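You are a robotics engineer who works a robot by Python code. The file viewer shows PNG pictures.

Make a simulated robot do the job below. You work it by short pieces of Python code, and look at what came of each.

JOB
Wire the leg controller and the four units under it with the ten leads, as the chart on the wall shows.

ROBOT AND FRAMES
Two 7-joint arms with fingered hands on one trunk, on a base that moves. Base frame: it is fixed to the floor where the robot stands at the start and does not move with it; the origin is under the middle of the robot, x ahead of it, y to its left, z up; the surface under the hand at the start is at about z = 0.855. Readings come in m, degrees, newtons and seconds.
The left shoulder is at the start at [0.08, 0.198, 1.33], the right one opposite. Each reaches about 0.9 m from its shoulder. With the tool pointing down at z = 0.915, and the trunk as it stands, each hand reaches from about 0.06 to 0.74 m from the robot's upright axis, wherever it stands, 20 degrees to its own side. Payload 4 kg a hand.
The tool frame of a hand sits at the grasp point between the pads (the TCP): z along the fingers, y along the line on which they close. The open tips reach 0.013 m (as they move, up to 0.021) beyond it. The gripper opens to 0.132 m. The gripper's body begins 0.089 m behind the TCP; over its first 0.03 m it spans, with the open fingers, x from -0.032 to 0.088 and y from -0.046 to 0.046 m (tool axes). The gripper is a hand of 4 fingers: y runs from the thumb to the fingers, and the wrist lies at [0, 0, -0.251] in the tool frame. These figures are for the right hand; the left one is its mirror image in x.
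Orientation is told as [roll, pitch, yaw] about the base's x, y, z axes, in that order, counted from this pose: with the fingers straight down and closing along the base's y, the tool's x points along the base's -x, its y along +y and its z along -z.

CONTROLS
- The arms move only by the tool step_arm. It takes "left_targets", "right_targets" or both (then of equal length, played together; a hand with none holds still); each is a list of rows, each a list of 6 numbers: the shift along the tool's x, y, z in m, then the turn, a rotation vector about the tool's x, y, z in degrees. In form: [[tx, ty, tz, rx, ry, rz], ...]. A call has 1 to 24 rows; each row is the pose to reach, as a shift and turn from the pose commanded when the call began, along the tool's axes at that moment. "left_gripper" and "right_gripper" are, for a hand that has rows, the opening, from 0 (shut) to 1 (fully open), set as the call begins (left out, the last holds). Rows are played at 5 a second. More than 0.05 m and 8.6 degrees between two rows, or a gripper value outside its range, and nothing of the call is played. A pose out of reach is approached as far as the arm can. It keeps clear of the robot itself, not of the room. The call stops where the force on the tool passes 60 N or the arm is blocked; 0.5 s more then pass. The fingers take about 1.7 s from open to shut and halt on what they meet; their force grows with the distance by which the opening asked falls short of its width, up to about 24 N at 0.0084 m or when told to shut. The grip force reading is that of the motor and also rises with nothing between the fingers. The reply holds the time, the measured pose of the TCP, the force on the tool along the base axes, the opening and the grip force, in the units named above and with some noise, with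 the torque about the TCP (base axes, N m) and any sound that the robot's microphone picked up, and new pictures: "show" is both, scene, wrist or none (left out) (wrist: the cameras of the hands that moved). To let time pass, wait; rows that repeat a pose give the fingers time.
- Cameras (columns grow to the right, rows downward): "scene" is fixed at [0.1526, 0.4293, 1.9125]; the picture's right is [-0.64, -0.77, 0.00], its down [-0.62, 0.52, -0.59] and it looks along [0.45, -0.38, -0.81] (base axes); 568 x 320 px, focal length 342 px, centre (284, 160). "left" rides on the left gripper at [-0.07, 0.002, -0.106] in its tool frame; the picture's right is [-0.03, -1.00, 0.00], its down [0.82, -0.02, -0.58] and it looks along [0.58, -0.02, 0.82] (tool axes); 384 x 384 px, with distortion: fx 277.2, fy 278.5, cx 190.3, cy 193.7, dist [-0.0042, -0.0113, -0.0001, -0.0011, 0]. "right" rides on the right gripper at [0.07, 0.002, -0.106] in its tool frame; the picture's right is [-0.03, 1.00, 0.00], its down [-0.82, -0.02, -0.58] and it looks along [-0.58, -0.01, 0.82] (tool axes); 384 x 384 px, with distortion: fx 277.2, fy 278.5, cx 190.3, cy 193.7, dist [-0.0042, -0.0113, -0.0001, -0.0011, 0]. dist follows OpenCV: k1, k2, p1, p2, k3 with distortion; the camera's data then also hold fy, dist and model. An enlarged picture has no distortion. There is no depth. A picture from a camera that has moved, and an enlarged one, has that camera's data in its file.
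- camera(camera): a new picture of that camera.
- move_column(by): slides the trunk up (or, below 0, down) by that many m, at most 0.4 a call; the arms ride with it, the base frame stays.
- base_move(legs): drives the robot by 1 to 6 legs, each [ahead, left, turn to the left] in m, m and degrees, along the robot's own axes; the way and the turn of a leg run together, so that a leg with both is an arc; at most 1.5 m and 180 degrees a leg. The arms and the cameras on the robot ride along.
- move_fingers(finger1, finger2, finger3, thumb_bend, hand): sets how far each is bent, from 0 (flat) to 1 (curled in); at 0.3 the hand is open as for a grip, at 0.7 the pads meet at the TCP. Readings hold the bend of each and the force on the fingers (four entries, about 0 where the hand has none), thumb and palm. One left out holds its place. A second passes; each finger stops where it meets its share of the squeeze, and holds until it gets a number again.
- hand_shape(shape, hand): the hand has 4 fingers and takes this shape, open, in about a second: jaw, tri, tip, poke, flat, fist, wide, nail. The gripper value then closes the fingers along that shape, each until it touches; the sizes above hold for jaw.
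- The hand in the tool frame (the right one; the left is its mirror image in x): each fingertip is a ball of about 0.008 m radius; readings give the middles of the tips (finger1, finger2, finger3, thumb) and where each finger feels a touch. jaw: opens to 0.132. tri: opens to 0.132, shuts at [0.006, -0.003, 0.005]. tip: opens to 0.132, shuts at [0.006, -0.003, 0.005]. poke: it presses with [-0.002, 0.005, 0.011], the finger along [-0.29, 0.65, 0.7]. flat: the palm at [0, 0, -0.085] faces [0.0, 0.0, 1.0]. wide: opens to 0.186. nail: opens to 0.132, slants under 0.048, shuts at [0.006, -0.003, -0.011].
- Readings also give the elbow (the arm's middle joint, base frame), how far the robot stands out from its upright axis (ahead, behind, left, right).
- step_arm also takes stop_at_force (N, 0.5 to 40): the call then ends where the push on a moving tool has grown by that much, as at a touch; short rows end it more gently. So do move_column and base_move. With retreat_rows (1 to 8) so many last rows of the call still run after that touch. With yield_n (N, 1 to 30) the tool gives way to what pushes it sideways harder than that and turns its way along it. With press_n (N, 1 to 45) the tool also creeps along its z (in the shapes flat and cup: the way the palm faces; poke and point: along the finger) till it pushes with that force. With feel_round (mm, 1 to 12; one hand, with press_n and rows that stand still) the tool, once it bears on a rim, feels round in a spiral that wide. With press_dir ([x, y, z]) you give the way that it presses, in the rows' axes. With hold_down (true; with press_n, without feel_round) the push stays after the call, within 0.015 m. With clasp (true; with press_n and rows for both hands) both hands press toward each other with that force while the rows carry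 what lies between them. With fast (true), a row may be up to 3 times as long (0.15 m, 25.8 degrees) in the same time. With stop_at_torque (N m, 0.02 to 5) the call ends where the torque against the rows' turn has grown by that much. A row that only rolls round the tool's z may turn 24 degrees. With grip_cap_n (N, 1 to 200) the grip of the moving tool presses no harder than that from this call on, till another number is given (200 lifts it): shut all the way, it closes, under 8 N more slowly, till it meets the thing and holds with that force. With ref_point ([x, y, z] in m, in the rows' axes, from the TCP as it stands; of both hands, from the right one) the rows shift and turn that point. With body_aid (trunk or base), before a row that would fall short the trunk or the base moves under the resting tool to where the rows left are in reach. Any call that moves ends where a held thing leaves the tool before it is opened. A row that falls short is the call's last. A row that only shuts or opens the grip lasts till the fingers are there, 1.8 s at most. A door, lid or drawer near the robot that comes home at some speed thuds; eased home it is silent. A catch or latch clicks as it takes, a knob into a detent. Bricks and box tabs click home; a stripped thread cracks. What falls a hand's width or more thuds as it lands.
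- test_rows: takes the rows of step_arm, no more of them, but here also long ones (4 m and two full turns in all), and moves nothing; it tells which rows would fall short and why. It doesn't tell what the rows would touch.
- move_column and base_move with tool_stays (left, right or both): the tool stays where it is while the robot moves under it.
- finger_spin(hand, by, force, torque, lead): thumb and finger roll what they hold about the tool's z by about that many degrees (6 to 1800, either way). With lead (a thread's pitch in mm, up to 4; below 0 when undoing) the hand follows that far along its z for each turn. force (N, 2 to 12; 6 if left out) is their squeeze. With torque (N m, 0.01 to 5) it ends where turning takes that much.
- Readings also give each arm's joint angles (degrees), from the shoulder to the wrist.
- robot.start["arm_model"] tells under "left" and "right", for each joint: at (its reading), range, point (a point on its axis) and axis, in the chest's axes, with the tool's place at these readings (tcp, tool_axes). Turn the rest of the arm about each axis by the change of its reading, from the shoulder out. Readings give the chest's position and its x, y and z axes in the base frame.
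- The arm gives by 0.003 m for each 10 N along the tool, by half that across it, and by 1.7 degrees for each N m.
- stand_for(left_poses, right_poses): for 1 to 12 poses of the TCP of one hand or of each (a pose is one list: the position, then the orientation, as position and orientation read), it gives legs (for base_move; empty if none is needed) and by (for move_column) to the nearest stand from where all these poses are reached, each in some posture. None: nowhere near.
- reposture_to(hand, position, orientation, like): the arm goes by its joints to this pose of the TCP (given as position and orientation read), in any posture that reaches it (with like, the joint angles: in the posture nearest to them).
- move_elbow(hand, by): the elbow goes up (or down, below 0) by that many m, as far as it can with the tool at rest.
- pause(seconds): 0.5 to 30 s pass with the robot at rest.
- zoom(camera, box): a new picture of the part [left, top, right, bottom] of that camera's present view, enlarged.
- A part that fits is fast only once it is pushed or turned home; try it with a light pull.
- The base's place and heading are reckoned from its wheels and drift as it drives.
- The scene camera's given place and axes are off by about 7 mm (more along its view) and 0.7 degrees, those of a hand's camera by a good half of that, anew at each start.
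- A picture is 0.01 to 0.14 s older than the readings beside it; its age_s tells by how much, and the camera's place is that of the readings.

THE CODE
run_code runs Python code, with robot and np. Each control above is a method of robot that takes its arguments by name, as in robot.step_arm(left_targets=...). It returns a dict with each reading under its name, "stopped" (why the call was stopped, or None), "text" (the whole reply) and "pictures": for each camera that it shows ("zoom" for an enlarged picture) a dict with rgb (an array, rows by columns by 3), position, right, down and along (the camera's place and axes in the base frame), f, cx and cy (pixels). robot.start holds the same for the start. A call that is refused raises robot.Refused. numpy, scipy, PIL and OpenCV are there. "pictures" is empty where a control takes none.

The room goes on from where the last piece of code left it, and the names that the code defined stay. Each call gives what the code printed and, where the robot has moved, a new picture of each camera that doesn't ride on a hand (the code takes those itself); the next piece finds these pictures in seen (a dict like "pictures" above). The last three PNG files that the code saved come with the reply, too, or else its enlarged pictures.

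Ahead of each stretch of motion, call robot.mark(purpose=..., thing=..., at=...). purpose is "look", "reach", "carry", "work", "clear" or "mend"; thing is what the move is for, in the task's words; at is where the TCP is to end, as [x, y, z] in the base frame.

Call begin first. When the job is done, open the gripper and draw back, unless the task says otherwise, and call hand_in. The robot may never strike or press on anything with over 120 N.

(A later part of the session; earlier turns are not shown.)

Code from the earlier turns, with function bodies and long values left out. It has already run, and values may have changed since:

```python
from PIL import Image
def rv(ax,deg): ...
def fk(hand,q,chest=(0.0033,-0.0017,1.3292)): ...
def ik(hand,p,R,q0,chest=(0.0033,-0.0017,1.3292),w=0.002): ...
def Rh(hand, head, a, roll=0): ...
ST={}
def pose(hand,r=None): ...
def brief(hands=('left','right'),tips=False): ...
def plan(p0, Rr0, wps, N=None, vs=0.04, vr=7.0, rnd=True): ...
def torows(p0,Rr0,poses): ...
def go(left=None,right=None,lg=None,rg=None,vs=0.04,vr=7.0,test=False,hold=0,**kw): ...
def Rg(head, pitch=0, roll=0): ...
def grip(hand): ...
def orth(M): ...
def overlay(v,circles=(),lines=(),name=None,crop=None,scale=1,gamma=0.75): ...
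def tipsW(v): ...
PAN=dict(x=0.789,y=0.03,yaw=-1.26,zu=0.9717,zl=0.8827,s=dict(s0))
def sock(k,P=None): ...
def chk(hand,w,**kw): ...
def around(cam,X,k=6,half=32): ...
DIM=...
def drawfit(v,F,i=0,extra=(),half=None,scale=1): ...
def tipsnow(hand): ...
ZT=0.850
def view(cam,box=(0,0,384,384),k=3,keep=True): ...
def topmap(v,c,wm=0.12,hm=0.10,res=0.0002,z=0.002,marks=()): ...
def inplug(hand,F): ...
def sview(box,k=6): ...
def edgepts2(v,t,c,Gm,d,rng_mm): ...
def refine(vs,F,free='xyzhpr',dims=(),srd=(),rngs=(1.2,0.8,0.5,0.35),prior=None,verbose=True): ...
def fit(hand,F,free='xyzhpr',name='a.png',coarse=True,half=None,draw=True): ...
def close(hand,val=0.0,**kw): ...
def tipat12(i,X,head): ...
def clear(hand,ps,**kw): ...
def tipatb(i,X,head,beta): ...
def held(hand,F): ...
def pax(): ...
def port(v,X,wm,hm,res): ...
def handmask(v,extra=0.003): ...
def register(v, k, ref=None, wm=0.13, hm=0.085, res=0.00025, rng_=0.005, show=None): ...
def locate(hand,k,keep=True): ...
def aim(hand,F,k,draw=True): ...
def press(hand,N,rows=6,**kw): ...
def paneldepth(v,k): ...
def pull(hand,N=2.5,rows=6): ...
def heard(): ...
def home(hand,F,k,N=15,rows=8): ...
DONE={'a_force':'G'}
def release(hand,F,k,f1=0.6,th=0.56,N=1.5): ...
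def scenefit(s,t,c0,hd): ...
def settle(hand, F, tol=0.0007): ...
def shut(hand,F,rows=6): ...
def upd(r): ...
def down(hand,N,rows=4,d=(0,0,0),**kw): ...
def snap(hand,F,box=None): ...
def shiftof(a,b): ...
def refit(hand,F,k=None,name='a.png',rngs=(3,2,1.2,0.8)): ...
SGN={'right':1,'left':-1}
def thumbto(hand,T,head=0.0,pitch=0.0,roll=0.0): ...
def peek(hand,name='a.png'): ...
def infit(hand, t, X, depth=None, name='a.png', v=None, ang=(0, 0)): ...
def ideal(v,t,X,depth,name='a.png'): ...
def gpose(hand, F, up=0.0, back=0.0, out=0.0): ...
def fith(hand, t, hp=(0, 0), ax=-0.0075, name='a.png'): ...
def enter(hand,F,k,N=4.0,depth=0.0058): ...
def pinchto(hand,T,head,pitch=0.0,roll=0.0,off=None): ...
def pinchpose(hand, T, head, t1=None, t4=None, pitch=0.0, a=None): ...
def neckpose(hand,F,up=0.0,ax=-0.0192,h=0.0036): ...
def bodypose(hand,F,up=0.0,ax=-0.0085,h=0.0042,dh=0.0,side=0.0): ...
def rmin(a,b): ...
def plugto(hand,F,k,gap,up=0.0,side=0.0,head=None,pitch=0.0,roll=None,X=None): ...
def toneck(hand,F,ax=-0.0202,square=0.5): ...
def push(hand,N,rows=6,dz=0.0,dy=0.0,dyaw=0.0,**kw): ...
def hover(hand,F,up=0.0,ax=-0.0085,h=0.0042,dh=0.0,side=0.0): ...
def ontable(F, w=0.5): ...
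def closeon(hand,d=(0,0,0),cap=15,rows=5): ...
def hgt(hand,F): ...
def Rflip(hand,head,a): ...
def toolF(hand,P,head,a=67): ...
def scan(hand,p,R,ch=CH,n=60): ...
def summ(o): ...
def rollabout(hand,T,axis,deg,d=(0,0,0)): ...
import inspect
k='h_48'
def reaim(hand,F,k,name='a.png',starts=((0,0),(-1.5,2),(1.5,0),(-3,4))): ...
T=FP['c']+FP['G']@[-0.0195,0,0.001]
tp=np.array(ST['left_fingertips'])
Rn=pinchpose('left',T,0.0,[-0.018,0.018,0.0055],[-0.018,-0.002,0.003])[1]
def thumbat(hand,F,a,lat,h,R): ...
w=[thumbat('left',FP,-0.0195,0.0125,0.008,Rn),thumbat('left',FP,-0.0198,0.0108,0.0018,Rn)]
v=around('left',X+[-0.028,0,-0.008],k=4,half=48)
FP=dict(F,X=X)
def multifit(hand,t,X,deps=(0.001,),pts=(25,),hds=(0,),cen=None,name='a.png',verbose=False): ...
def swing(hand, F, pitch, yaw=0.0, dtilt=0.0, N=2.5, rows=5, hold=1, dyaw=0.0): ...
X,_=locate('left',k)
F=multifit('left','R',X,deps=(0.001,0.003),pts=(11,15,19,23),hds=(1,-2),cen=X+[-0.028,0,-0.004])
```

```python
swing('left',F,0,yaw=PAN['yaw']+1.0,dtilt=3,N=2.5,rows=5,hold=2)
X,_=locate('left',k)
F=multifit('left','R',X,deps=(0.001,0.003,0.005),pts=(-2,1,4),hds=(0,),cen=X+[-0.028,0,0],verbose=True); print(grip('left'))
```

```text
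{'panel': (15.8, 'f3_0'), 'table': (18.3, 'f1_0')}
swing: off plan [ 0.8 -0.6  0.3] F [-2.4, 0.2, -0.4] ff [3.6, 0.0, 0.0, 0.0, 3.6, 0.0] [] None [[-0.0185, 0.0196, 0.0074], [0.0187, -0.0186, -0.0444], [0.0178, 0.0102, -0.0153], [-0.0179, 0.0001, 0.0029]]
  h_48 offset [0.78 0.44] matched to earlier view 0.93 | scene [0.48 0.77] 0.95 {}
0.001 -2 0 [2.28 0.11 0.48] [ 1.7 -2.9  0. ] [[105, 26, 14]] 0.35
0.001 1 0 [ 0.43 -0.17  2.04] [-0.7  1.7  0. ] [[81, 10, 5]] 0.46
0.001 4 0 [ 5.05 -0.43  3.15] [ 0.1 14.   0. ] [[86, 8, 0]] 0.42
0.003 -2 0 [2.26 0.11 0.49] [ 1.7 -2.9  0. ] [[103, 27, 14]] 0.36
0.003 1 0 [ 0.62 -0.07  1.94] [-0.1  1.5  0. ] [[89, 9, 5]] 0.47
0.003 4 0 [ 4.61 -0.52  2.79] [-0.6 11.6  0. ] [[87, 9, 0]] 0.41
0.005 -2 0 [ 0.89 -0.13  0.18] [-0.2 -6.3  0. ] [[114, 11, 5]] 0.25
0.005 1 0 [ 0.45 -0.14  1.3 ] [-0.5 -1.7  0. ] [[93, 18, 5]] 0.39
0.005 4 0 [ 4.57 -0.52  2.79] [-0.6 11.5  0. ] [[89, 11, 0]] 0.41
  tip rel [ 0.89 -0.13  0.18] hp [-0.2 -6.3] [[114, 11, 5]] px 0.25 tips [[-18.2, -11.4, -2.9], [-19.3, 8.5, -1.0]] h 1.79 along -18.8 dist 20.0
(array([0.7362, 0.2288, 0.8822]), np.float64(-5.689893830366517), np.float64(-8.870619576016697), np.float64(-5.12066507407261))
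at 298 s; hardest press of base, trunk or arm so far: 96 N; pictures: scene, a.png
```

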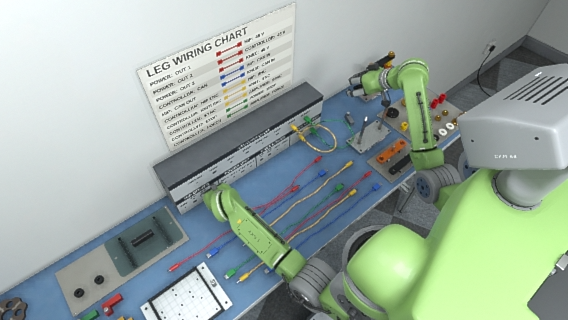

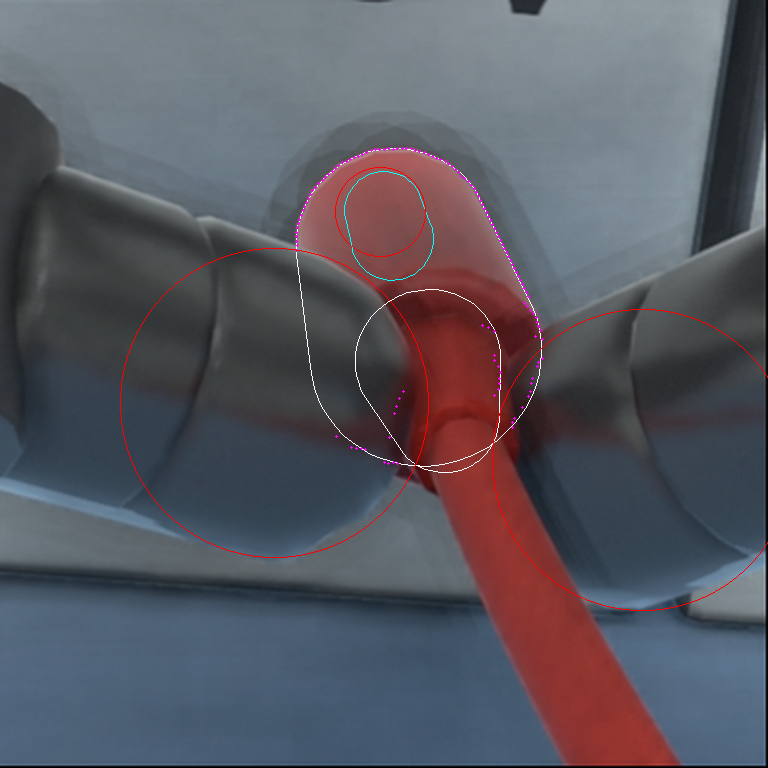

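```python
F=multifit('left','R',X,deps=(0.001,0.003),pts=(-2,),hds=(1,),cen=X+[-0.028,0,0]); ideal(F['v'],'R',X,0.0023,name='b.png')
print(((tipsnow('left')[[0,3]]-X)*1000).round(1),PAN['yaw'])
```

```text
tip rel [1.87 0.18 0.56] hp [ 1.8 -3.1] [[103, 33, 13]] px 0.27 tips [[-19.7, -10.3, -1.1], [-20.0, 9.6, 1.0]] h 0.03 along -19.8 dist 20.0
[[-40.  -11.4   1.8]
 [-40.8   8.5   3.8]] -0.22345333204031625
at 298 s; hardest press of base, trunk or arm so far: 96 N; pictures: a.png, b.png
```

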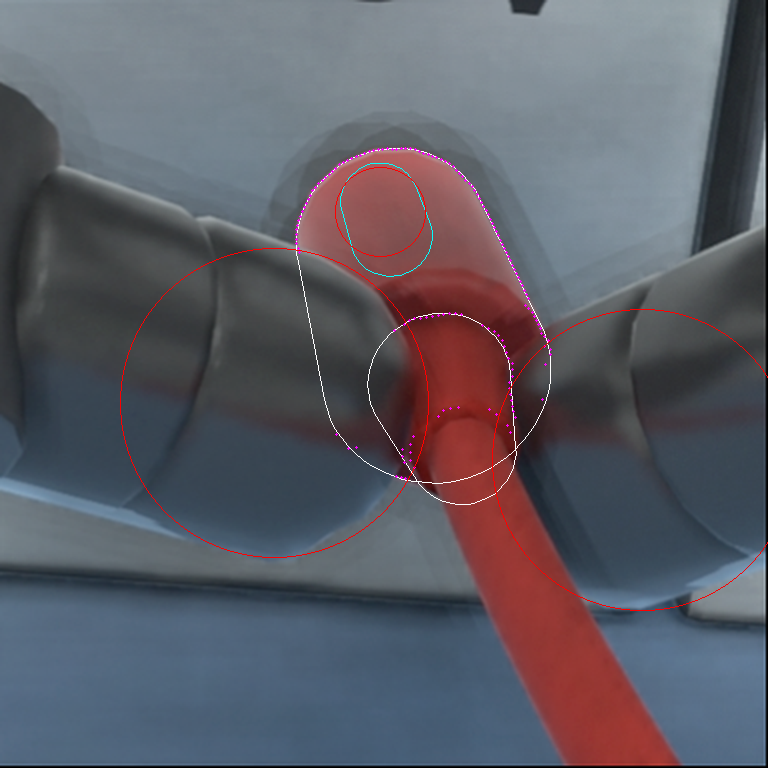

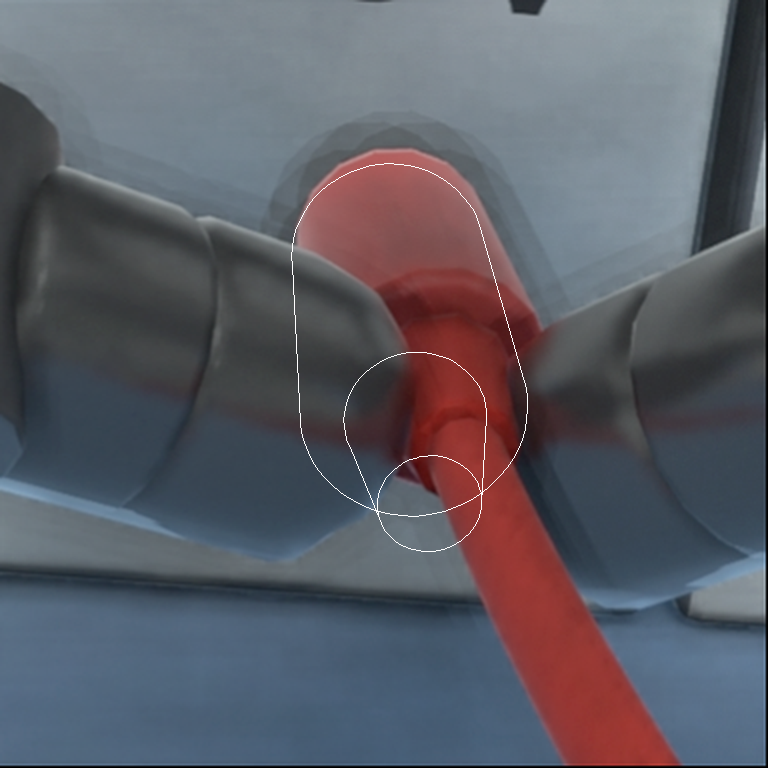

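```python
push('left',5,rows=5,dz=-0.0022,dy=0.0014)
X,_=locate('left',k)
F=multifit('left','R',X,deps=(0.002,0.004,0.006,0.009),pts=(-2,1),hds=(0,),cen=X+[-0.026,0,0],verbose=True)
```

```text
push: moved [-0.3  1.2 -1.2] F [-3.1, -0.9, -0.5] mean [-3.73, -0.18, -0.03] ff [4.7, 0.0, 0.0, 0.0, 3.0, 0.1] [] None [[-0.0149, 0.0143, 0.0098], None, None, [-0.0155, 0.0045, 0.0075]]
  tips to panel mm [39.4 41.6 25.8 40.5] [[-0.0185, 0.0196, 0.0074], [0.0187, -0.0186, -0.0444], [0.0178, 0.0102, -0.0153], [-0.018, 0.0002, 0.0024]]
  h_48 offset [ 0.89 -0.8 ] matched to earlier view 0.94 | scene [ 0.6  -0.53] 0.94 {}
0.002 -2 0 [ 2.03 -0.24 -0.46] [-2.3 -3.9  0. ] [[118, 16, 3]] 0.29
0.002 1 0 [1.41 0.23 0.87] [-0.4  1.4  0. ] [[106, 31, 18]] 0.31
0.004 -2 0 [ 1.98 -0.26 -0.46] [-2.4 -4.   0. ] [[114, 16, 3]] 0.23
0.004 1 0 [1.5  0.22 0.85] [-0.4  1.4  0. ] [[107, 32, 18]] 0.32
0.006 -2 0 [ 2.08 -0.25 -0.48] [-2.3 -3.9  0. ] [[119, 17, 3]] 0.3
0.006 1 0 [1.35 0.2  0.85] [-0.5  1.2  0. ] [[109, 32, 12]] 0.34
0.009 -2 0 [ 1.9  -0.56 -1.43] [-4.  -8.7  0. ] [[118, 7, 7]] 0.4
0.009 1 0 [ 1.94 -0.25 -0.44] [-2.4 -4.   0. ] [[113, 16, 3]] 0.24
  tip rel [1.5  0.22 0.85] hp [-0.4  1.4] [[107, 32, 18]] px 0.32 tips [[-19.1, -10.6, -0.7], [-20.3, 9.3, 1.7]] h 0.57 along -19.7 dist 20.0
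at 299 s; hardest press of base, trunk or arm so far: 96 N; pictures: scene, a.png
```

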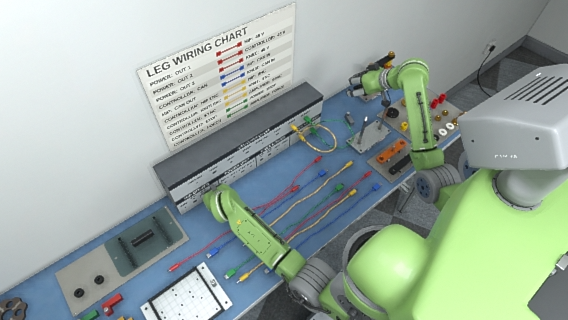

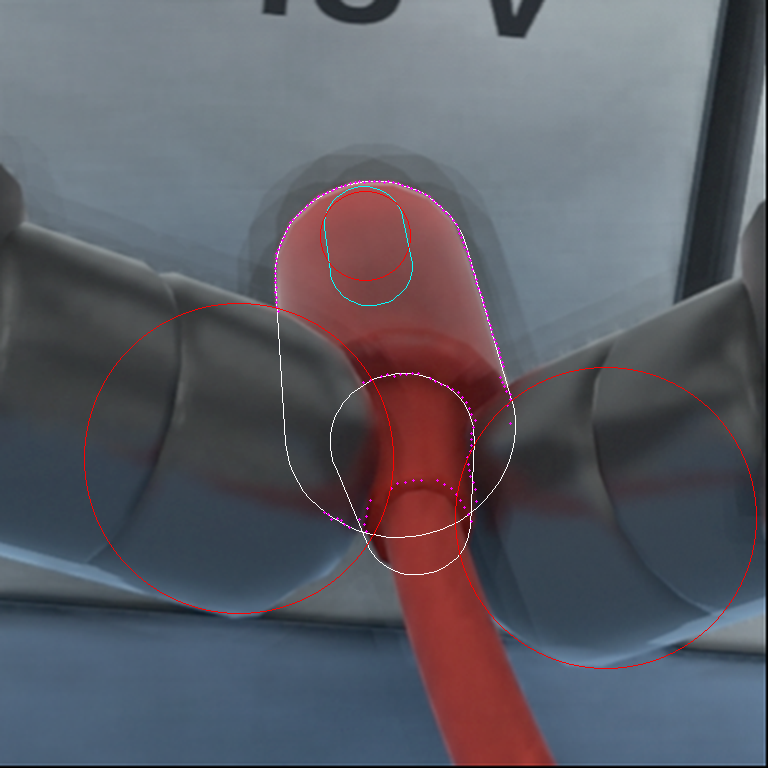

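```python
push('left',10,rows=6,dz=0.0007,dy=0.0)
X,_=locate('left',k)
F=multifit('left','R',X,deps=(0.002,0.004,0.006,0.009),pts=(-2,1,3),hds=(0,),cen=X+[-0.026,0,0],verbose=False)
```

```text
push: moved [ 4.1 -1.3 -0.5] F [-9.1, -1.0, -0.3] mean [-6.75, -0.99, -0.45] ff [7.3, 0.0, 0.0, 0.1, 4.1, 0.1] [] None [[-0.0153, 0.0147, 0.0088], None, None, [-0.0159, 0.0035, 0.0068]]
  tips to panel mm [35.1 37.3 21.5 36.6] [[-0.0185, 0.0196, 0.0074], [0.0187, -0.0186, -0.0444], [0.0178, 0.0102, -0.0153], [-0.0173, -0.0002, 0.0012]]
  h_48 offset [ 2.09 -0.26] matched to earlier view 0.93 | scene [1.78 0.01] 0.92 {}
  tip rel [ 5.67 -0.44 -1.01] hp [-1.8 -4.2] [[115, 16, 2]] px 0.22 tips [[-18.6, -11.3, -3.5], [-21.0, 9.0, -0.0]] h 1.52 along -19.8 dist 20.8
at 301 s; hardest press of base, trunk or arm so far: 96 N; pictures: scene, a.png
```

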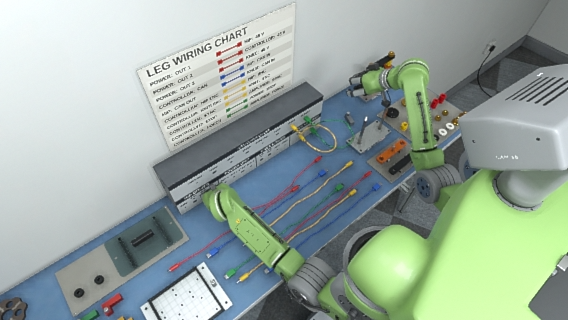

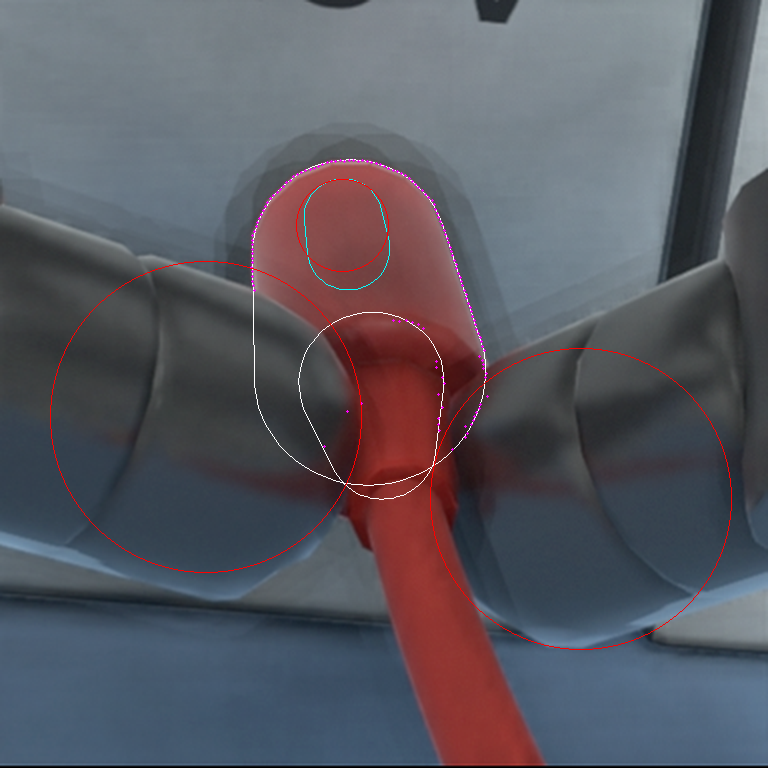

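```python
ok=push('left',18,rows=6,dz=0.0003,dy=0.0004)
X,_=locate('left',k)
src=inspect.getsource(multifit).replace("res.append((sum(F['n'][0])/(0.3+F['rms']),F))","res.append((np.dot(F['n'][0],[1,2,3])/(0.7+F['rms']),F))")
import linecache
def redef(src,nm):
    fn='<redef_%s_%d>'%(nm,np.random.randint(1e9)); linecache.cache[fn]=(len(src),None,src.splitlines(True),fn); exec(compile(src,fn,'exec'),globals())
redef(src,'multifit')
F=multifit('left','R',X,deps=(0.006,0.008,0.010),pts=(-1,1,3),hds=(0,),cen=X+[-0.022,0,0],verbose=False)
```

```text
push: moved [4.5 0.8 0.4] F [-13.2, -0.9, -0.2] mean [-10.65, -1.22, -0.75] ff [9.2, 0.0, 0.0, 0.0, 5.7, 0.0] ['heard: snap'] None [[-0.0147, 0.0161, 0.0091], None, None, [-0.0149, 0.0031, 0.0072]]
  tips to panel mm [30.3 32.2 16.6 32.4] [[-0.0184, 0.021, 0.0077], [0.0187, -0.0186, -0.0444], [0.0178, 0.0102, -0.0153], [-0.019, -0.0001, 0.0024]]
  h_48 offset [ 0.88 -0.71] matched to earlier view 0.93 | scene [ 0.58 -0.39] 0.94 {}
  tip rel [8.88 0.16 0.56] hp [0.3 0.1] [[110, 28, 16]] px 0.33 tips [[-17.5, -11.5, -1.1], [-19.5, 10.1, 0.5]] h 0.22 along -18.5 dist 21.8
at 302 s; hardest press of base, trunk or arm so far: 96 N; pictures: scene, a.png
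```

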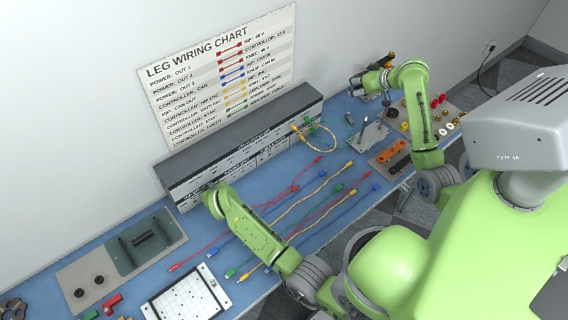

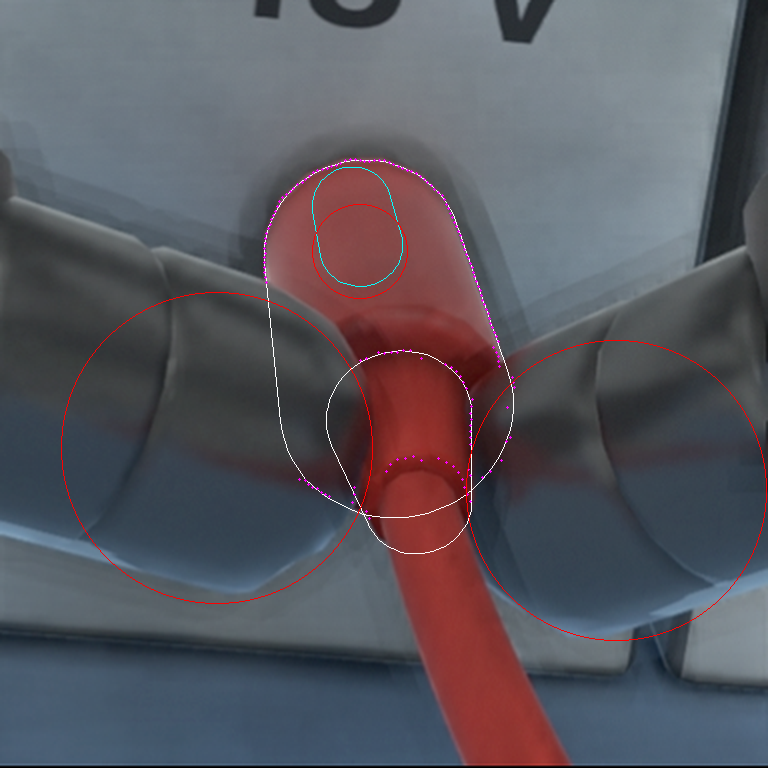

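```python
robot.mark(purpose='work',thing='red plug in HIP 48V, light pull',at=list(ST['left_position']))
pull('left',N=1.5,rows=6)
robot.mark(purpose='clear',thing='red plug in HIP 48V',at=(pose('left')[0]+[-0.03,0,0.03]).tolist())
upd(robot.move_fingers(finger1=0.57,hand='left')); brief(('left',),tips=True)
X,_=locate('left',k)
F=multifit('left','R',X,deps=(0.008,0.010),pts=(-1,1),hds=(0,),cen=X+[-0.022,0,0],verbose=True)
s=sview((140,100,424,313),k=3); Image.fromarray(topmap(s,(0.59,0.08),wm=0.95,hm=0.42,res=0.0007)).save('b.png')
```

```text
pull: moved mm [-3.4 -0.3  0.1] F [1.5, -0.1, -0.2] mean [-1.76, -0.65, -0.75] [] None
t 304.2 stopped: None
  left [0.7511 0.2327 0.8964] [7.1, 41.0, -179.8] F [-1.0, 0.2, -0.1] open 0.0158 grip 0.4 ff [0.0, 0.0, 0.0, 0.1, 0.4, 0.0] q [  9. -17.  69.  48.  35. -71. -85.]
    tips [[-0.0184, 0.0298, 0.0072], [0.0187, -0.0186, -0.0444], [0.0178, 0.0102, -0.0153], [-0.0184, 0.0002, 0.0036]] [0.56, 1.0, 0.83, 0.82]
   ['hardest press of base, trunk or arm so far: 96 N', 'stops so far: 1']
  h_48 offset [-0.73 -0.2 ] matched to earlier view 0.90 | scene [-1.04  0.09] 0.93 {}
0.008 -1 0 [10.46 -0.02  0.17] [0.1 0.1 0. ] [[125, 33, 17]] 0.29
0.008 1 0 [10.54 -0.03  0.16] [0.1 0.2 0. ] [[126, 32, 16]] 0.31
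0.01 -1 0 [10.6  -0.03  0.14] [0.1 0.2 0. ] [[126, 33, 17]] 0.31
0.01 1 0 [10.42 -0.02  0.18] [0.1 0.1 0. ] [[125, 33, 18]] 0.28
  tip rel [10.42 -0.02  0.18] hp [0.1 0.1] [[125, 33, 18]] px 0.28 tips [[-24.1, -19.7, 1.0], [-24.1, 10.1, 0.9]] h 0.95 along -24.1 dist 29.8
at 304 s; hardest press of base, trunk or arm so far: 96 N; pictures: scene, a.png, b.png
```

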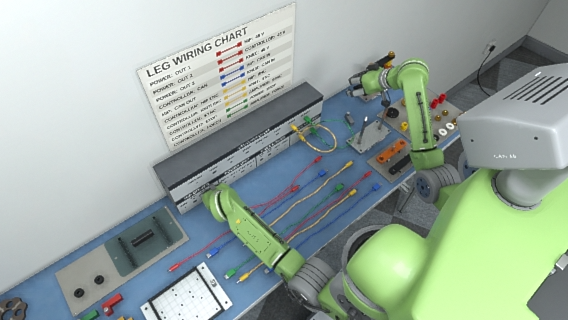

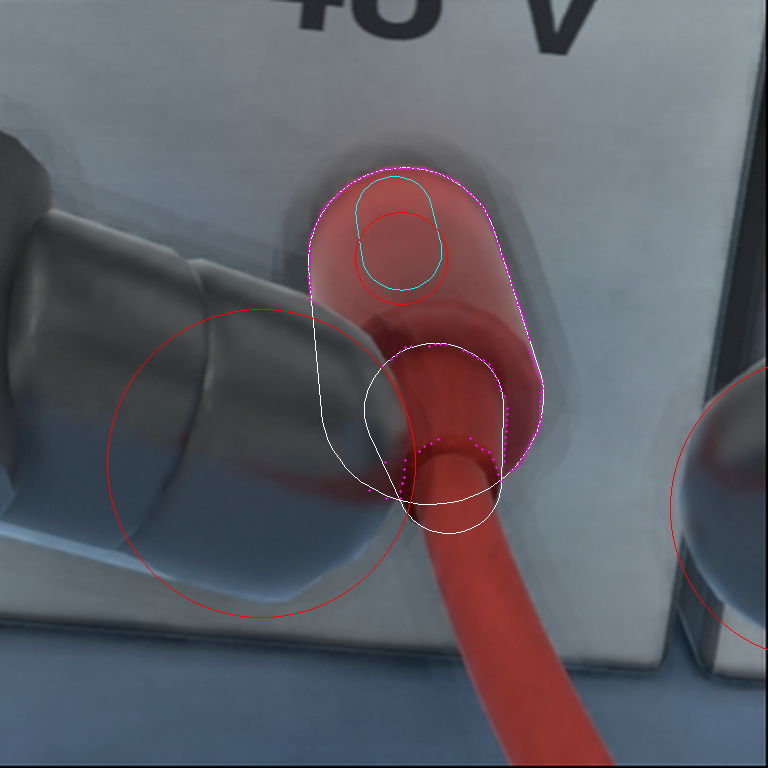

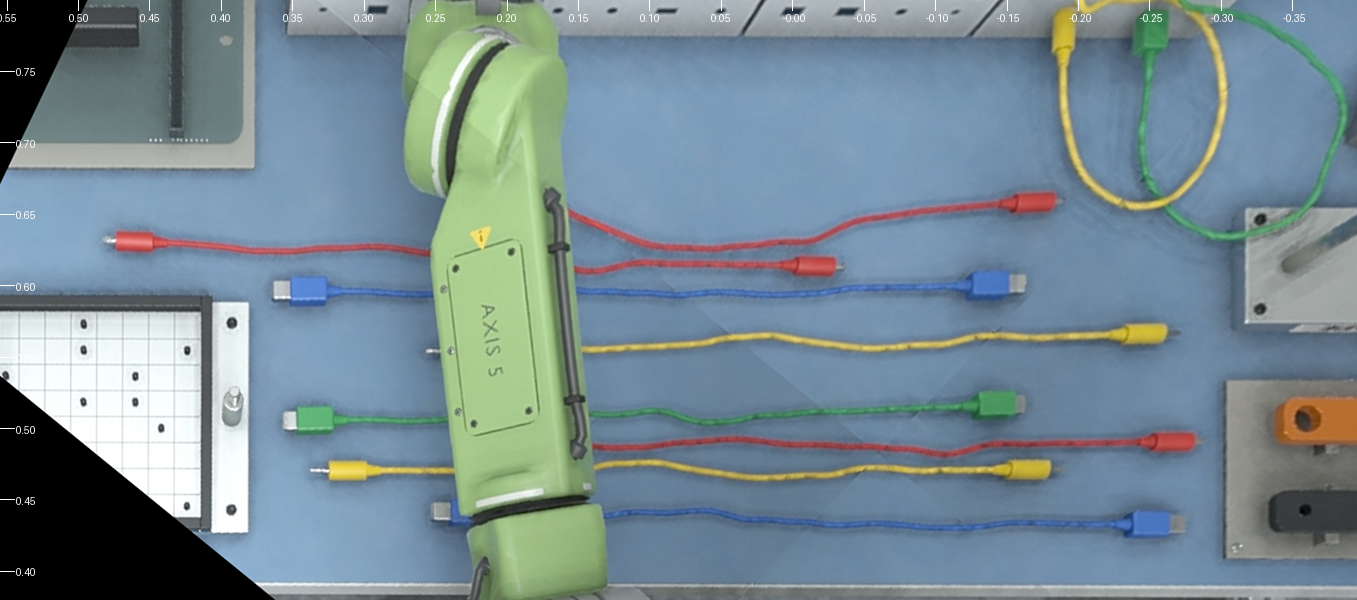

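```python
DONE['h_48']='R'
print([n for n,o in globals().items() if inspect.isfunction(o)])
am=robot.start['arm_model']
for h in('left','right'):
    print(h,[j['range'] for j in am[h]['joints']] if 'joints' in am[h] else am[h])
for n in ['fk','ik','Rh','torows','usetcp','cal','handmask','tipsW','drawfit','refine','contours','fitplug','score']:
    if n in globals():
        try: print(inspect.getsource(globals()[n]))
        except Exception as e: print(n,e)
```

```text
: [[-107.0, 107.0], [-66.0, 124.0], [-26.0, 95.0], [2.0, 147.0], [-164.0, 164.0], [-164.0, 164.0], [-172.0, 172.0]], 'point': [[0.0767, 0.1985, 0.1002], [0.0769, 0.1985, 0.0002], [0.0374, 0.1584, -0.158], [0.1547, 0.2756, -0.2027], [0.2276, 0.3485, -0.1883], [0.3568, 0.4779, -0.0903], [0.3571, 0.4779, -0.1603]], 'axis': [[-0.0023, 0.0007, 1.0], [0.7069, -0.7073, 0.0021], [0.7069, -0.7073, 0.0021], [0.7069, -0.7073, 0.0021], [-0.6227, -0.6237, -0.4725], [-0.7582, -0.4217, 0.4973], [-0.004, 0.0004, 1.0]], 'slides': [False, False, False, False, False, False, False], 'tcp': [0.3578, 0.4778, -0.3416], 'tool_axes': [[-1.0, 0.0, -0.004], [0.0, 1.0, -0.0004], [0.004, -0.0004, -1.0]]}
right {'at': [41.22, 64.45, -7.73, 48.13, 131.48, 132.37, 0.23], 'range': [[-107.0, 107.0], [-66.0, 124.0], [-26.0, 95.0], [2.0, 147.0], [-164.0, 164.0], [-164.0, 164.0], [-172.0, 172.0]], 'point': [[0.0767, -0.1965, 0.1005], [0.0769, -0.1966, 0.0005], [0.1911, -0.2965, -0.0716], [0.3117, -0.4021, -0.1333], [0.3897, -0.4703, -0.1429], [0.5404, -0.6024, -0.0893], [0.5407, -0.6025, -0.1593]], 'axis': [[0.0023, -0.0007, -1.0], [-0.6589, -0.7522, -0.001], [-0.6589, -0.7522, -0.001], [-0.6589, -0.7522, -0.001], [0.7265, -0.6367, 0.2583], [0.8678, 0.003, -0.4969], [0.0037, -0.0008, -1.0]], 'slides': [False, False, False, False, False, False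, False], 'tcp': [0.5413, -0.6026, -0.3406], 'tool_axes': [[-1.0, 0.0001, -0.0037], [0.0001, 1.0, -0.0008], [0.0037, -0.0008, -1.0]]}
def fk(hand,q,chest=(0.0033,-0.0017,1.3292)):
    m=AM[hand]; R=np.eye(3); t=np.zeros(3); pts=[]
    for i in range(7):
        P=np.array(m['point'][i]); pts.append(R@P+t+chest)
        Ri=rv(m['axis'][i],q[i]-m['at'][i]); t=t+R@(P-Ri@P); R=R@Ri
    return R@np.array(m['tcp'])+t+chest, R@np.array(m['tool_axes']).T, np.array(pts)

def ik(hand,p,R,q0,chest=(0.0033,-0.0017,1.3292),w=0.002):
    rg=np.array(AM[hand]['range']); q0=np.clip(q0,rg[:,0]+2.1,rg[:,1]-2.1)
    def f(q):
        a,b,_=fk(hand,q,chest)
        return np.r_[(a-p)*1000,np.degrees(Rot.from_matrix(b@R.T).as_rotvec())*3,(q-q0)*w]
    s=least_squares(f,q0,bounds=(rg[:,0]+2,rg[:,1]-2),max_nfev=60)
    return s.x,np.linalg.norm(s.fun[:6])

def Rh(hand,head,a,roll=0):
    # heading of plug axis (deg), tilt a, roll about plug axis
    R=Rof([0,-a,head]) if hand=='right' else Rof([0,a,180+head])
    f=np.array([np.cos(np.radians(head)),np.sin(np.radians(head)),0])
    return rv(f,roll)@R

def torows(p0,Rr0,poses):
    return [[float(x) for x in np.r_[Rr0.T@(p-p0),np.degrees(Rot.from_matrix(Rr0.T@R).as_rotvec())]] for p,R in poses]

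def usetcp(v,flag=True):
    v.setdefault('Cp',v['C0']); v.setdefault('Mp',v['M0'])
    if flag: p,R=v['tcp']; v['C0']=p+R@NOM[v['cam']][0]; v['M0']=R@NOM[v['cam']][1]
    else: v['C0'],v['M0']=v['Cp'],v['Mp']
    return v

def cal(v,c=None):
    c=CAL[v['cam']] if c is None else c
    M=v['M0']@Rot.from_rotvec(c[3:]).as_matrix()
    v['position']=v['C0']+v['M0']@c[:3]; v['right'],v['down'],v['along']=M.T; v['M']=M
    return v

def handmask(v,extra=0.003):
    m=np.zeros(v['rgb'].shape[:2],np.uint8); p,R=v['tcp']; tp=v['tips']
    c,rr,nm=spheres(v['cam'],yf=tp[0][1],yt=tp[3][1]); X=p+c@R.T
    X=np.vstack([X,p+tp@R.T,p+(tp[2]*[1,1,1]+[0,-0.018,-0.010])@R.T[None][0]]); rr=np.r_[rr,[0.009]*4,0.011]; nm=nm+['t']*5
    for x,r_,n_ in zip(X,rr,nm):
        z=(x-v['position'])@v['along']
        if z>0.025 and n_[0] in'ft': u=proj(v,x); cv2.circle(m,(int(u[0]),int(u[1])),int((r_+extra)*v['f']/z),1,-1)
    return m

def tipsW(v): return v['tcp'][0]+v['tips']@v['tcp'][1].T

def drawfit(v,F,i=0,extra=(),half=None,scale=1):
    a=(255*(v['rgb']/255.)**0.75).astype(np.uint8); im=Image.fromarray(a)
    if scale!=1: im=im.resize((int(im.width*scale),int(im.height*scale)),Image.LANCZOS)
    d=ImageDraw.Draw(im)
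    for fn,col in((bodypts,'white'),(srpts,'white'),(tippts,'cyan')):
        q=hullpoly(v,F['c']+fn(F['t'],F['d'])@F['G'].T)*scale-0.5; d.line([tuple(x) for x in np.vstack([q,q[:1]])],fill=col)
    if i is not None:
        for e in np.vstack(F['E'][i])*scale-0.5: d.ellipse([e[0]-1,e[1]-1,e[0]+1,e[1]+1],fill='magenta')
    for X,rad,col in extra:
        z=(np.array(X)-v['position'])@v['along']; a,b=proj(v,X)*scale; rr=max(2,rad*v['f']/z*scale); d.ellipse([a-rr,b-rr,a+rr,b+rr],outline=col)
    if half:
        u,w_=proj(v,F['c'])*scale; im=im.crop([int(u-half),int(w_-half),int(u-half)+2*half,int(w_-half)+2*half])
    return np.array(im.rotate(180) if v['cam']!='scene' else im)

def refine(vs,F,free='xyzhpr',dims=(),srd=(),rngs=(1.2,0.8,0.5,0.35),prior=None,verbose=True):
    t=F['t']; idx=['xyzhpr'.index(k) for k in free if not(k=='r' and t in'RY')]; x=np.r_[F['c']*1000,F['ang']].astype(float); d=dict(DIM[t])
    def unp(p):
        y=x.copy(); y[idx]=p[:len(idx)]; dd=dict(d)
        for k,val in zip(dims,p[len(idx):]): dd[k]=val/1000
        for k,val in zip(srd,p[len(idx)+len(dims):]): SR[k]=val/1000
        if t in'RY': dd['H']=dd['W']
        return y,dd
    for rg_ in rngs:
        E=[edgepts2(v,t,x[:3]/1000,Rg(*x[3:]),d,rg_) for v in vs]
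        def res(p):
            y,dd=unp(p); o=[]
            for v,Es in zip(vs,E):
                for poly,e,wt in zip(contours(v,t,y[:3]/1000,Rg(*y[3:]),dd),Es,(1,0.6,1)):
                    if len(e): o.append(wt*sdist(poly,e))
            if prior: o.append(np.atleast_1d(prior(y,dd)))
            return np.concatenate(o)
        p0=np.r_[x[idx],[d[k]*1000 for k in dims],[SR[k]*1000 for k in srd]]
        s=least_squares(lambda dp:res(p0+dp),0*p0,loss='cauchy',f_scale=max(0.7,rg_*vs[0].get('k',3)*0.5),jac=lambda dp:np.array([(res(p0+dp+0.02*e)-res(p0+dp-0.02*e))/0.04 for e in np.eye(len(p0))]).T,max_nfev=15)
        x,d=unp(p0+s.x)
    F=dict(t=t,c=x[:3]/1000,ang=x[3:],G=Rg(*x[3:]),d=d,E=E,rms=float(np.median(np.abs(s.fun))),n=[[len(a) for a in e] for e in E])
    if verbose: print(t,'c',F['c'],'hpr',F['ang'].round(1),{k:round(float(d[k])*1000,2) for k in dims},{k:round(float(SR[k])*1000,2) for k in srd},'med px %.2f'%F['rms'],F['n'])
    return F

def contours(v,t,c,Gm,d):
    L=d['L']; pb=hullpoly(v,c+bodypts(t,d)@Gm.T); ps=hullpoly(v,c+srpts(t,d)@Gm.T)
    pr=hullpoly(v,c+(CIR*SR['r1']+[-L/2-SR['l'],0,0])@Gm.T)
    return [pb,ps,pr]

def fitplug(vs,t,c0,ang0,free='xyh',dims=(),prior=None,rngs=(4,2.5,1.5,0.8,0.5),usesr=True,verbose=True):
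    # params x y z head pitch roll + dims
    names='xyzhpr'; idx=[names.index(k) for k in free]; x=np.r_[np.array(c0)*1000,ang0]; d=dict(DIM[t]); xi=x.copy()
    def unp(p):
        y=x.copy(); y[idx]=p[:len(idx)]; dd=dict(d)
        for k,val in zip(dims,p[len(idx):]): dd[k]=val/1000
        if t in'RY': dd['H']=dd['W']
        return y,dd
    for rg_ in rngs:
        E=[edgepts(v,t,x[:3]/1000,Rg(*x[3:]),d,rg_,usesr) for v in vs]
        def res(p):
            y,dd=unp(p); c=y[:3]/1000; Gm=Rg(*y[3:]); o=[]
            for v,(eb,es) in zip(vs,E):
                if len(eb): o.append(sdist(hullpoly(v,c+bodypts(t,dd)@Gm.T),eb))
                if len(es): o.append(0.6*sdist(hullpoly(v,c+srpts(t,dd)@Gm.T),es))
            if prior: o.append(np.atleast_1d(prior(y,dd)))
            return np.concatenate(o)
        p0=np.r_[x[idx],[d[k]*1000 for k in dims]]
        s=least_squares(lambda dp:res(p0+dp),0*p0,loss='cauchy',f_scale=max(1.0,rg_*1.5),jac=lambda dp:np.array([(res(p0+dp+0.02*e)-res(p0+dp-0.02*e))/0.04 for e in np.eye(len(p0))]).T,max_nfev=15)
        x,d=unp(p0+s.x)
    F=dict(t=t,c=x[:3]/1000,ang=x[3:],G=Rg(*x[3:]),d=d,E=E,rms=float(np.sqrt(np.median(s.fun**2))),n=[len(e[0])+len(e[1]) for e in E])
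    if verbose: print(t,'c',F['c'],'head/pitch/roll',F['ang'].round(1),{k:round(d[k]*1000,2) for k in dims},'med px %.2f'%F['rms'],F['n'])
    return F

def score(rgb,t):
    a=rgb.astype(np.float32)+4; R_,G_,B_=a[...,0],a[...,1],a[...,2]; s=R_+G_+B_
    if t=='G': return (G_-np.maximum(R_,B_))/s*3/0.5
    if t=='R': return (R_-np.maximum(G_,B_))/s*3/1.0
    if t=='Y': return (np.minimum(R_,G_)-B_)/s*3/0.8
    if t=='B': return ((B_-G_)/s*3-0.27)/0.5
at 304 s; hardest press of base, trunk or arm so far: 96 N; pictures: none, as the robot has not moved
```

```python
print(ST['chest'] if 'chest' in ST else [k_ for k_ in ST if 'chest' in k_]); print([l for l in ST['text'].split('\n') if l.startswith(('chest','trunk','robot x'))])
ch=np.array([0.098+0.0033,-0.0017,1.307])
for h in('left','right'):
    a,b,_=fk(h,np.array(ST[h+'_joint angles']),ch); print(h,(a-pose(h)[0])*1000)
VOFF={'left':np.array([0.018,0,0.005]),'right':np.array([-0.018,0,0.005])}
def vtool(hand,T,head,tilt=8,roll=0,off=None):
    R=Rh(hand,head,tilt,roll); return np.array(T,float)-R@(VOFF[hand] if off is None else off),R
def simpath(hand,wps,q=None,start=None,ch=ch,verbose=True):
    q=np.array(ST[hand+'_joint angles']) if q is None else q; cur=start or pose(hand); worst=0
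    for nm,w in wps:
        mx=0; e_=0
        for p,R in plan(*cur,[w],vs=0.02,vr=5):
            q2,e=ik(hand,p,R,q,ch); mx=max(mx,np.abs(q2-q).max()); q=q2; e_=max(e_,e)
        cur=w
        if verbose: print('  %-10s'%nm,np.round(q),'err %.1f maxstep %.0f'%(e_,mx),'elbow',fk(hand,q,ch)[2][3].round(2))
    return q
nk=lambda k_:sock(k_)+[-0.033,0,0]
print('right')
simpath('right',[('R1R',vtool('right',[0.658,-0.146,0.859],-90)),('p_1',vtool('right',nk('p_1'),0)),('R2R',vtool('right',[0.613,0.007,0.859],-90)),('k_48',vtool('right',nk('k_48'),0)),('R3R',vtool('right',[0.489,-0.242,0.859],-90)),('c_48',vtool('right',nk('c_48'),0)),('Y2R',vtool('right',[0.565,-0.222,0.859],-90)),('k_enc',vtool('right',nk('k_enc'),0)),('c_kneeenc',vtool('right',nk('c_kneeenc'),0)),('Y3R',vtool('right',[0.47,-0.141,0.859],-90)),('c_hipenc',vtool('right',nk('c_hipenc'),0))])
print('left')
simpath('left',[('up',vtool('left',[0.68,0.3,0.95],0,30)),('R2L',vtool('left',[0.633,0.443,0.859],90)),('p_3',vtool('left',nk('p_3'),0)),('R3L',vtool('left',[0.489,0.192,0.859],90)),('p_2',vtool('left',nk('p_2'),0)),('c_48',vtool('left',nk('c_48'),0)),('Y2L',vtool('left',[0.553,0.213,0.859],90)),('c_kneeenc',vtool('left',nk('c_kneeenc'),0)),('Y3L',vtool('left',[0.47,0.294,0.859],90)),('h_enc',vtool('left',nk('h_enc'),0)),('c_hipenc',vtool('left',nk('c_hipenc'),0))])
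```

```text
['chest position', 'chest axes']
['trunk travel left (down, up): [-0.717, 0.123]', 'robot x, y, heading: [0.0979, 0.0002, 0.0]', 'chest position: [0.1001, 0.001, 1.307]', 'chest axes: [[1.0, 0.0002, -0.002], [-0.0002, 1.0, 0.0001], [0.002, -0.0001, 1.0]]']
left [-1.6784 -2.9086  2.2457]
right [-2.1624 -0.4512  2.6171]
right
  R1R        [ -12.    4.   68.   22.   32. -118.   52.] err 0.0 maxstep 7 elbow [ 0.36 -0.16  1.12]
  p_1        [-36.  74. -12.  19.  21. -87. -28.] err 4.9 maxstep 15 elbow [ 0.44 -0.01  1.22]
  R2R        [ -31.   86.  -24.    4.   24. -102.   65.] err 52.3 maxstep 12 elbow [ 0.46 -0.03  1.25]
  k_48       [-15.  89. -24.   4.  24. -88. -48.] err 54.0 maxstep 7 elbow [ 0.5  -0.11  1.27]
  R3R        [  -2.   77.  -24.    4.   34. -124.   51.] err 154.0 maxstep 6 elbow [ 0.5  -0.18  1.2 ]
  c_48       [-33.  98. -24.   4.  21. -89. -30.] err 150.9 maxstep 5 elbow [ 0.46 -0.01  1.32]
  Y2R        [  -5.   81.  -24.    4.   29. -115.   47.] err 114.5 maxstep 5 elbow [ 0.5  -0.17  1.22]
  k_enc      [-11.  89. -24.   4.  25. -89. -52.] err 111.7 maxstep 6 elbow [ 0.51 -0.13  1.27]
  c_kneeenc  [ -22.   98.  -24.    4.   28. -100.  -37.] err 50.9 maxstep 2 elbow [ 0.49 -0.07  1.32]
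  Y3R        [ -21.   76.  -24.    4.   36. -126.   70.] err 152.9 maxstep 6 elbow [ 0.47 -0.08  1.19]
  c_hipenc   [-42.  82. -12.  19.  21. -89. -21.] err 147.3 maxstep 15 elbow [0.43 0.03 1.26]
left
  up         [ 16. -31.  86.  54.  37. -96. -76.] err 0.0 maxstep 4 elbow [0.25 0.22 1.1 ]
  R2L        [  23.    5.   71.   16.   27. -108.   11.] err 0.0 maxstep 5 elbow [0.35 0.27 1.14]
  p_3        [ -15.   17.   59.   19.   31. -106.  -42.] err 0.0 maxstep 3 elbow [0.39 0.14 1.14]
  R3L        [ -11.  -51.   93.   56.   35. -124.   53.] err 0.0 maxstep 6 elbow [0.19 0.2  1.1 ]
  p_2        [  -7.   13.   53.   34.   36. -114.  -46.] err 0.0 maxstep 6 elbow [0.38 0.17 1.11]
  c_48       [  -7.   15.   65.   30.   45. -128.  -38.] err 0.0 maxstep 3 elbow [0.39 0.17 1.15]
  Y2L        [  -6.  -33.   90.   41.   34. -122.   47.] err 0.0 maxstep 5 elbow [0.25 0.19 1.1 ]
  c_kneeenc  [ -21.   25.   56.   25.   40. -124.  -27.] err 0.0 maxstep 5 elbow [0.41 0.11 1.17]
  Y3L        [   9.  -56.   91.   64.   34. -121.   32.] err 0.0 maxstep 6 elbow [0.17 0.19 1.1 ]
  h_enc      [  15.   18.   49.   32.   39. -112.  -68.] err 0.0 maxstep 6 elbow [0.39 0.25 1.12]
  c_hipenc   [   8.   15.   65.   29.   46. -127.  -52.] err 0.0 maxstep 3 elbow [0.39 0.23 1.15]
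at 304 s; hardest press of base, trunk or arm so far: 96 N; pictures: none, as the robot has not moved
```

```python
print([l for l in ST['text'].split('\n') if 'stands out' in l])
for dx,dy,dz in((0,0,0),(0,0,-0.05),(0,0,-0.1),(0.03,0,0),(0.05,0,0),(0,0.05,0)):
    c2=ch+[dx,dy,dz]; out=[]
    for kk in('p_1','p_2','c_48','k_48','k_enc'):
        q,e=ik('right',*vtool('right',nk(kk),0),np.array([-25,25,55,20,31,-106,-30.]),c2); out.append('%s %s e%.1f'%(kk,np.round(q[1:4]).astype(int),e))
    print(dx,dy,dz,' | '.join(out))
for tl in(8,12,16):
    q,e=ik('right',*vtool('right',nk('p_1'),0,tl),np.array([-25,25,55,20,31,-106,-30.]),ch); print(tl,np.round(q),e)
go(right=[vtool('right',[0.66,-0.16,0.93],-90),vtool('right',[0.658,-0.146,0.859],-90),vtool('right',[0.68,0.0,0.88],-30),vtool('right',nk('p_1'),0)],test=True)
```

```text
['stands out: [0.671, 0.275, 0.315, 0.376]']
0 0 0 p_1 [ 74 -12  19] e4.9 | p_2 [55 16 14] e0.0 | c_48 [52 33 11] e0.0 | k_48 [17 56 23] e0.0 | k_enc [14 58 25] e0.0
0 0 -0.05 p_1 [69  3 15] e0.0 | p_2 [52 28 12] e0.0 | c_48 [55 37  9] e0.0 | k_48 [17 63 21] e0.0 | k_enc [14 65 23] e0.0
0 0 -0.1 p_1 [66 16 12] e0.0 | p_2 [52 34 10] e0.0 | c_48 [59 39  6] e0.0 | k_48 [19 69 18] e0.0 | k_enc [17 71 19] e0.0
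0.03 0 0 p_1 [53 19 13] e0.0 | p_2 [40 35 14] e0.0 | c_48 [40 47 11] e0.0 | k_48 [ 7 64 27] e0.0 | k_enc [ 4 66 30] e0.0
0.05 0 0 p_1 [44 31 13] e0.0 | p_2 [33 43 15] e0.0 | c_48 [34 55 11] e0.0 | k_48 [ 1 68 31] e0.0 | k_enc [-2 70 33] e0.0
0 0.05 0 p_1 [50 23 14] e0.0 | p_2 [40 35 14] e0.0 | c_48 [40 48 12] e0.0 | k_48 [13 59 25] e0.0 | k_enc [12 60 27] e0.0
8 [-36.  74. -12.  19.  21. -87. -28.] 4.868671165796831
12 [-37.  63.   4.  16.  18. -87. -26.] 0.0010236105388524933
16 [-38.  52.  19.  15.  15. -87. -25.] 0.00036229731609110374
29 rows: right hand would fall short: row 24 (row 24: the arm is stretched; short by 0.009 m and 1.0 degrees; the last pose is in reach with the trunk moved by -0.05 m; with body_aid the robot looks for a place from which the rows are in reach)
right fingertips at the last pose, as now bent (base frame): [[0.707, 0.191, 0.875], [0.736, 0.152, 0.929], [0.74, 0.182, 0.902], [0.705, 0.166, 0.882]]
at 304 s; hardest press of base, trunk or arm so far: 96 N; pictures: scene
```

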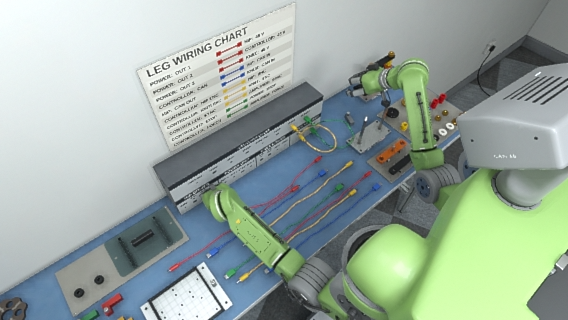

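```python
robot.mark(purpose='reach',thing='red plug, right end of the first red lead',at=[0.66,-0.128,0.864])
upd(robot.hand_shape(shape='wide',hand='right')); print(ST['right_fingertips'],ST['right_bend'])
upd(robot.move_fingers(finger2=0.63,finger3=0.63,hand='right')); print(ST['right_fingertips'],ST['right_bend'],ST['right_finger forces'])
vv=view('right',k=2,keep=False); overlay(vv,name='a.png')
```

```text
[[0.0178, 0.0986, -0.0103], [-0.0167, 0.0933, -0.0068], [-0.0177, -0.094, -0.0071], [0.0193, -0.0956, -0.0098]] [0.06, 0.11, 0.11, 0.0]
[[0.0174, 0.1004, -0.0118], [-0.0183, 0.0243, 0.008], [-0.018, -0.0275, 0.0093], [0.019, -0.1009, -0.0136]] [0.03, 0.59, 0.57, 0.0] [0.0, 0.0, 0.1, 0.0, 0.1, 0.0]
at 307 s; hardest press of base, trunk or arm so far: 96 N; pictures: scene, a.png
```

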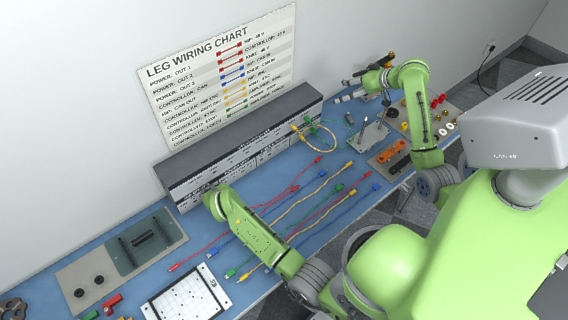

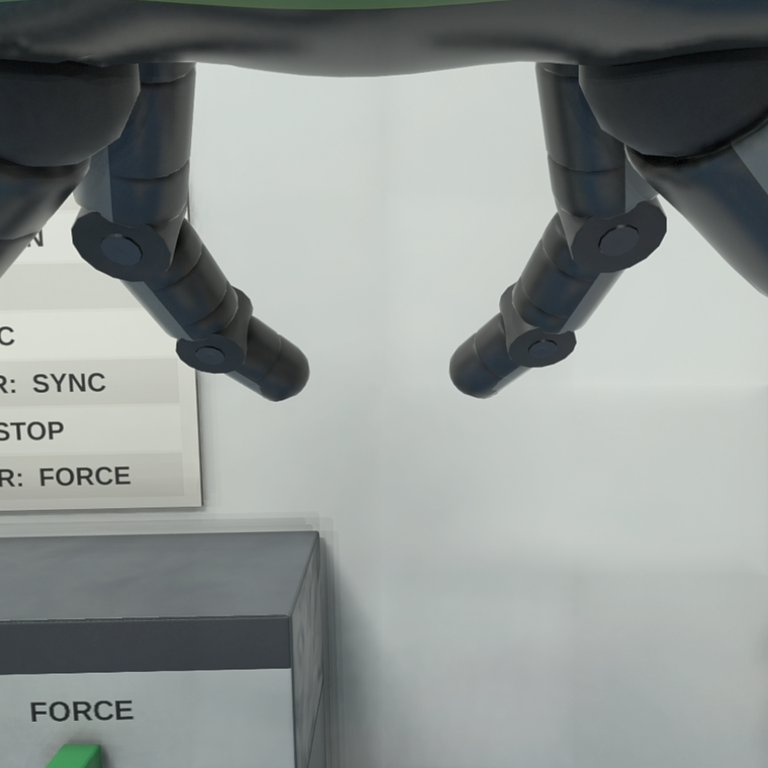

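```python
s=sview((185,172,279,225),k=6); p,R=pose('left')
L=[]
for x in(0.035,0.045,0.055,0.065):
    L.append((p+np.array([[x,-0.012,-0.12],[x,0.012,-0.12],[x,0.012,-0.16],[x,-0.012,-0.16],[x,-0.012,-0.12]])@R.T,{0.035:'white',0.045:'yellow',0.055:'cyan',0.065:'red'}[x]))
overlay(s,lines=L,name='a.png',scale=2)
s2=sview((335,55,429,108),k=6); p,R=pose('right'); L=[]
for x in(0.035,0.045,0.055,0.065):
    L.append((p+np.array([[-x,-0.012,-0.12],[-x,0.012,-0.12],[-x,0.012,-0.16],[-x,-0.012,-0.16],[-x,-0.012,-0.12]])@R.T,{0.035:'white',0.045:'yellow',0.055:'cyan',0.065:'red'}[x]))
overlay(s2,lines=L,circles=[(t_,0.008,'red') for t_ in tipsnow('right')],name='b.png',scale=2)
```

```text
at 307 s; hardest press of base, trunk or arm so far: 96 N; pictures: a.png, b.png
```

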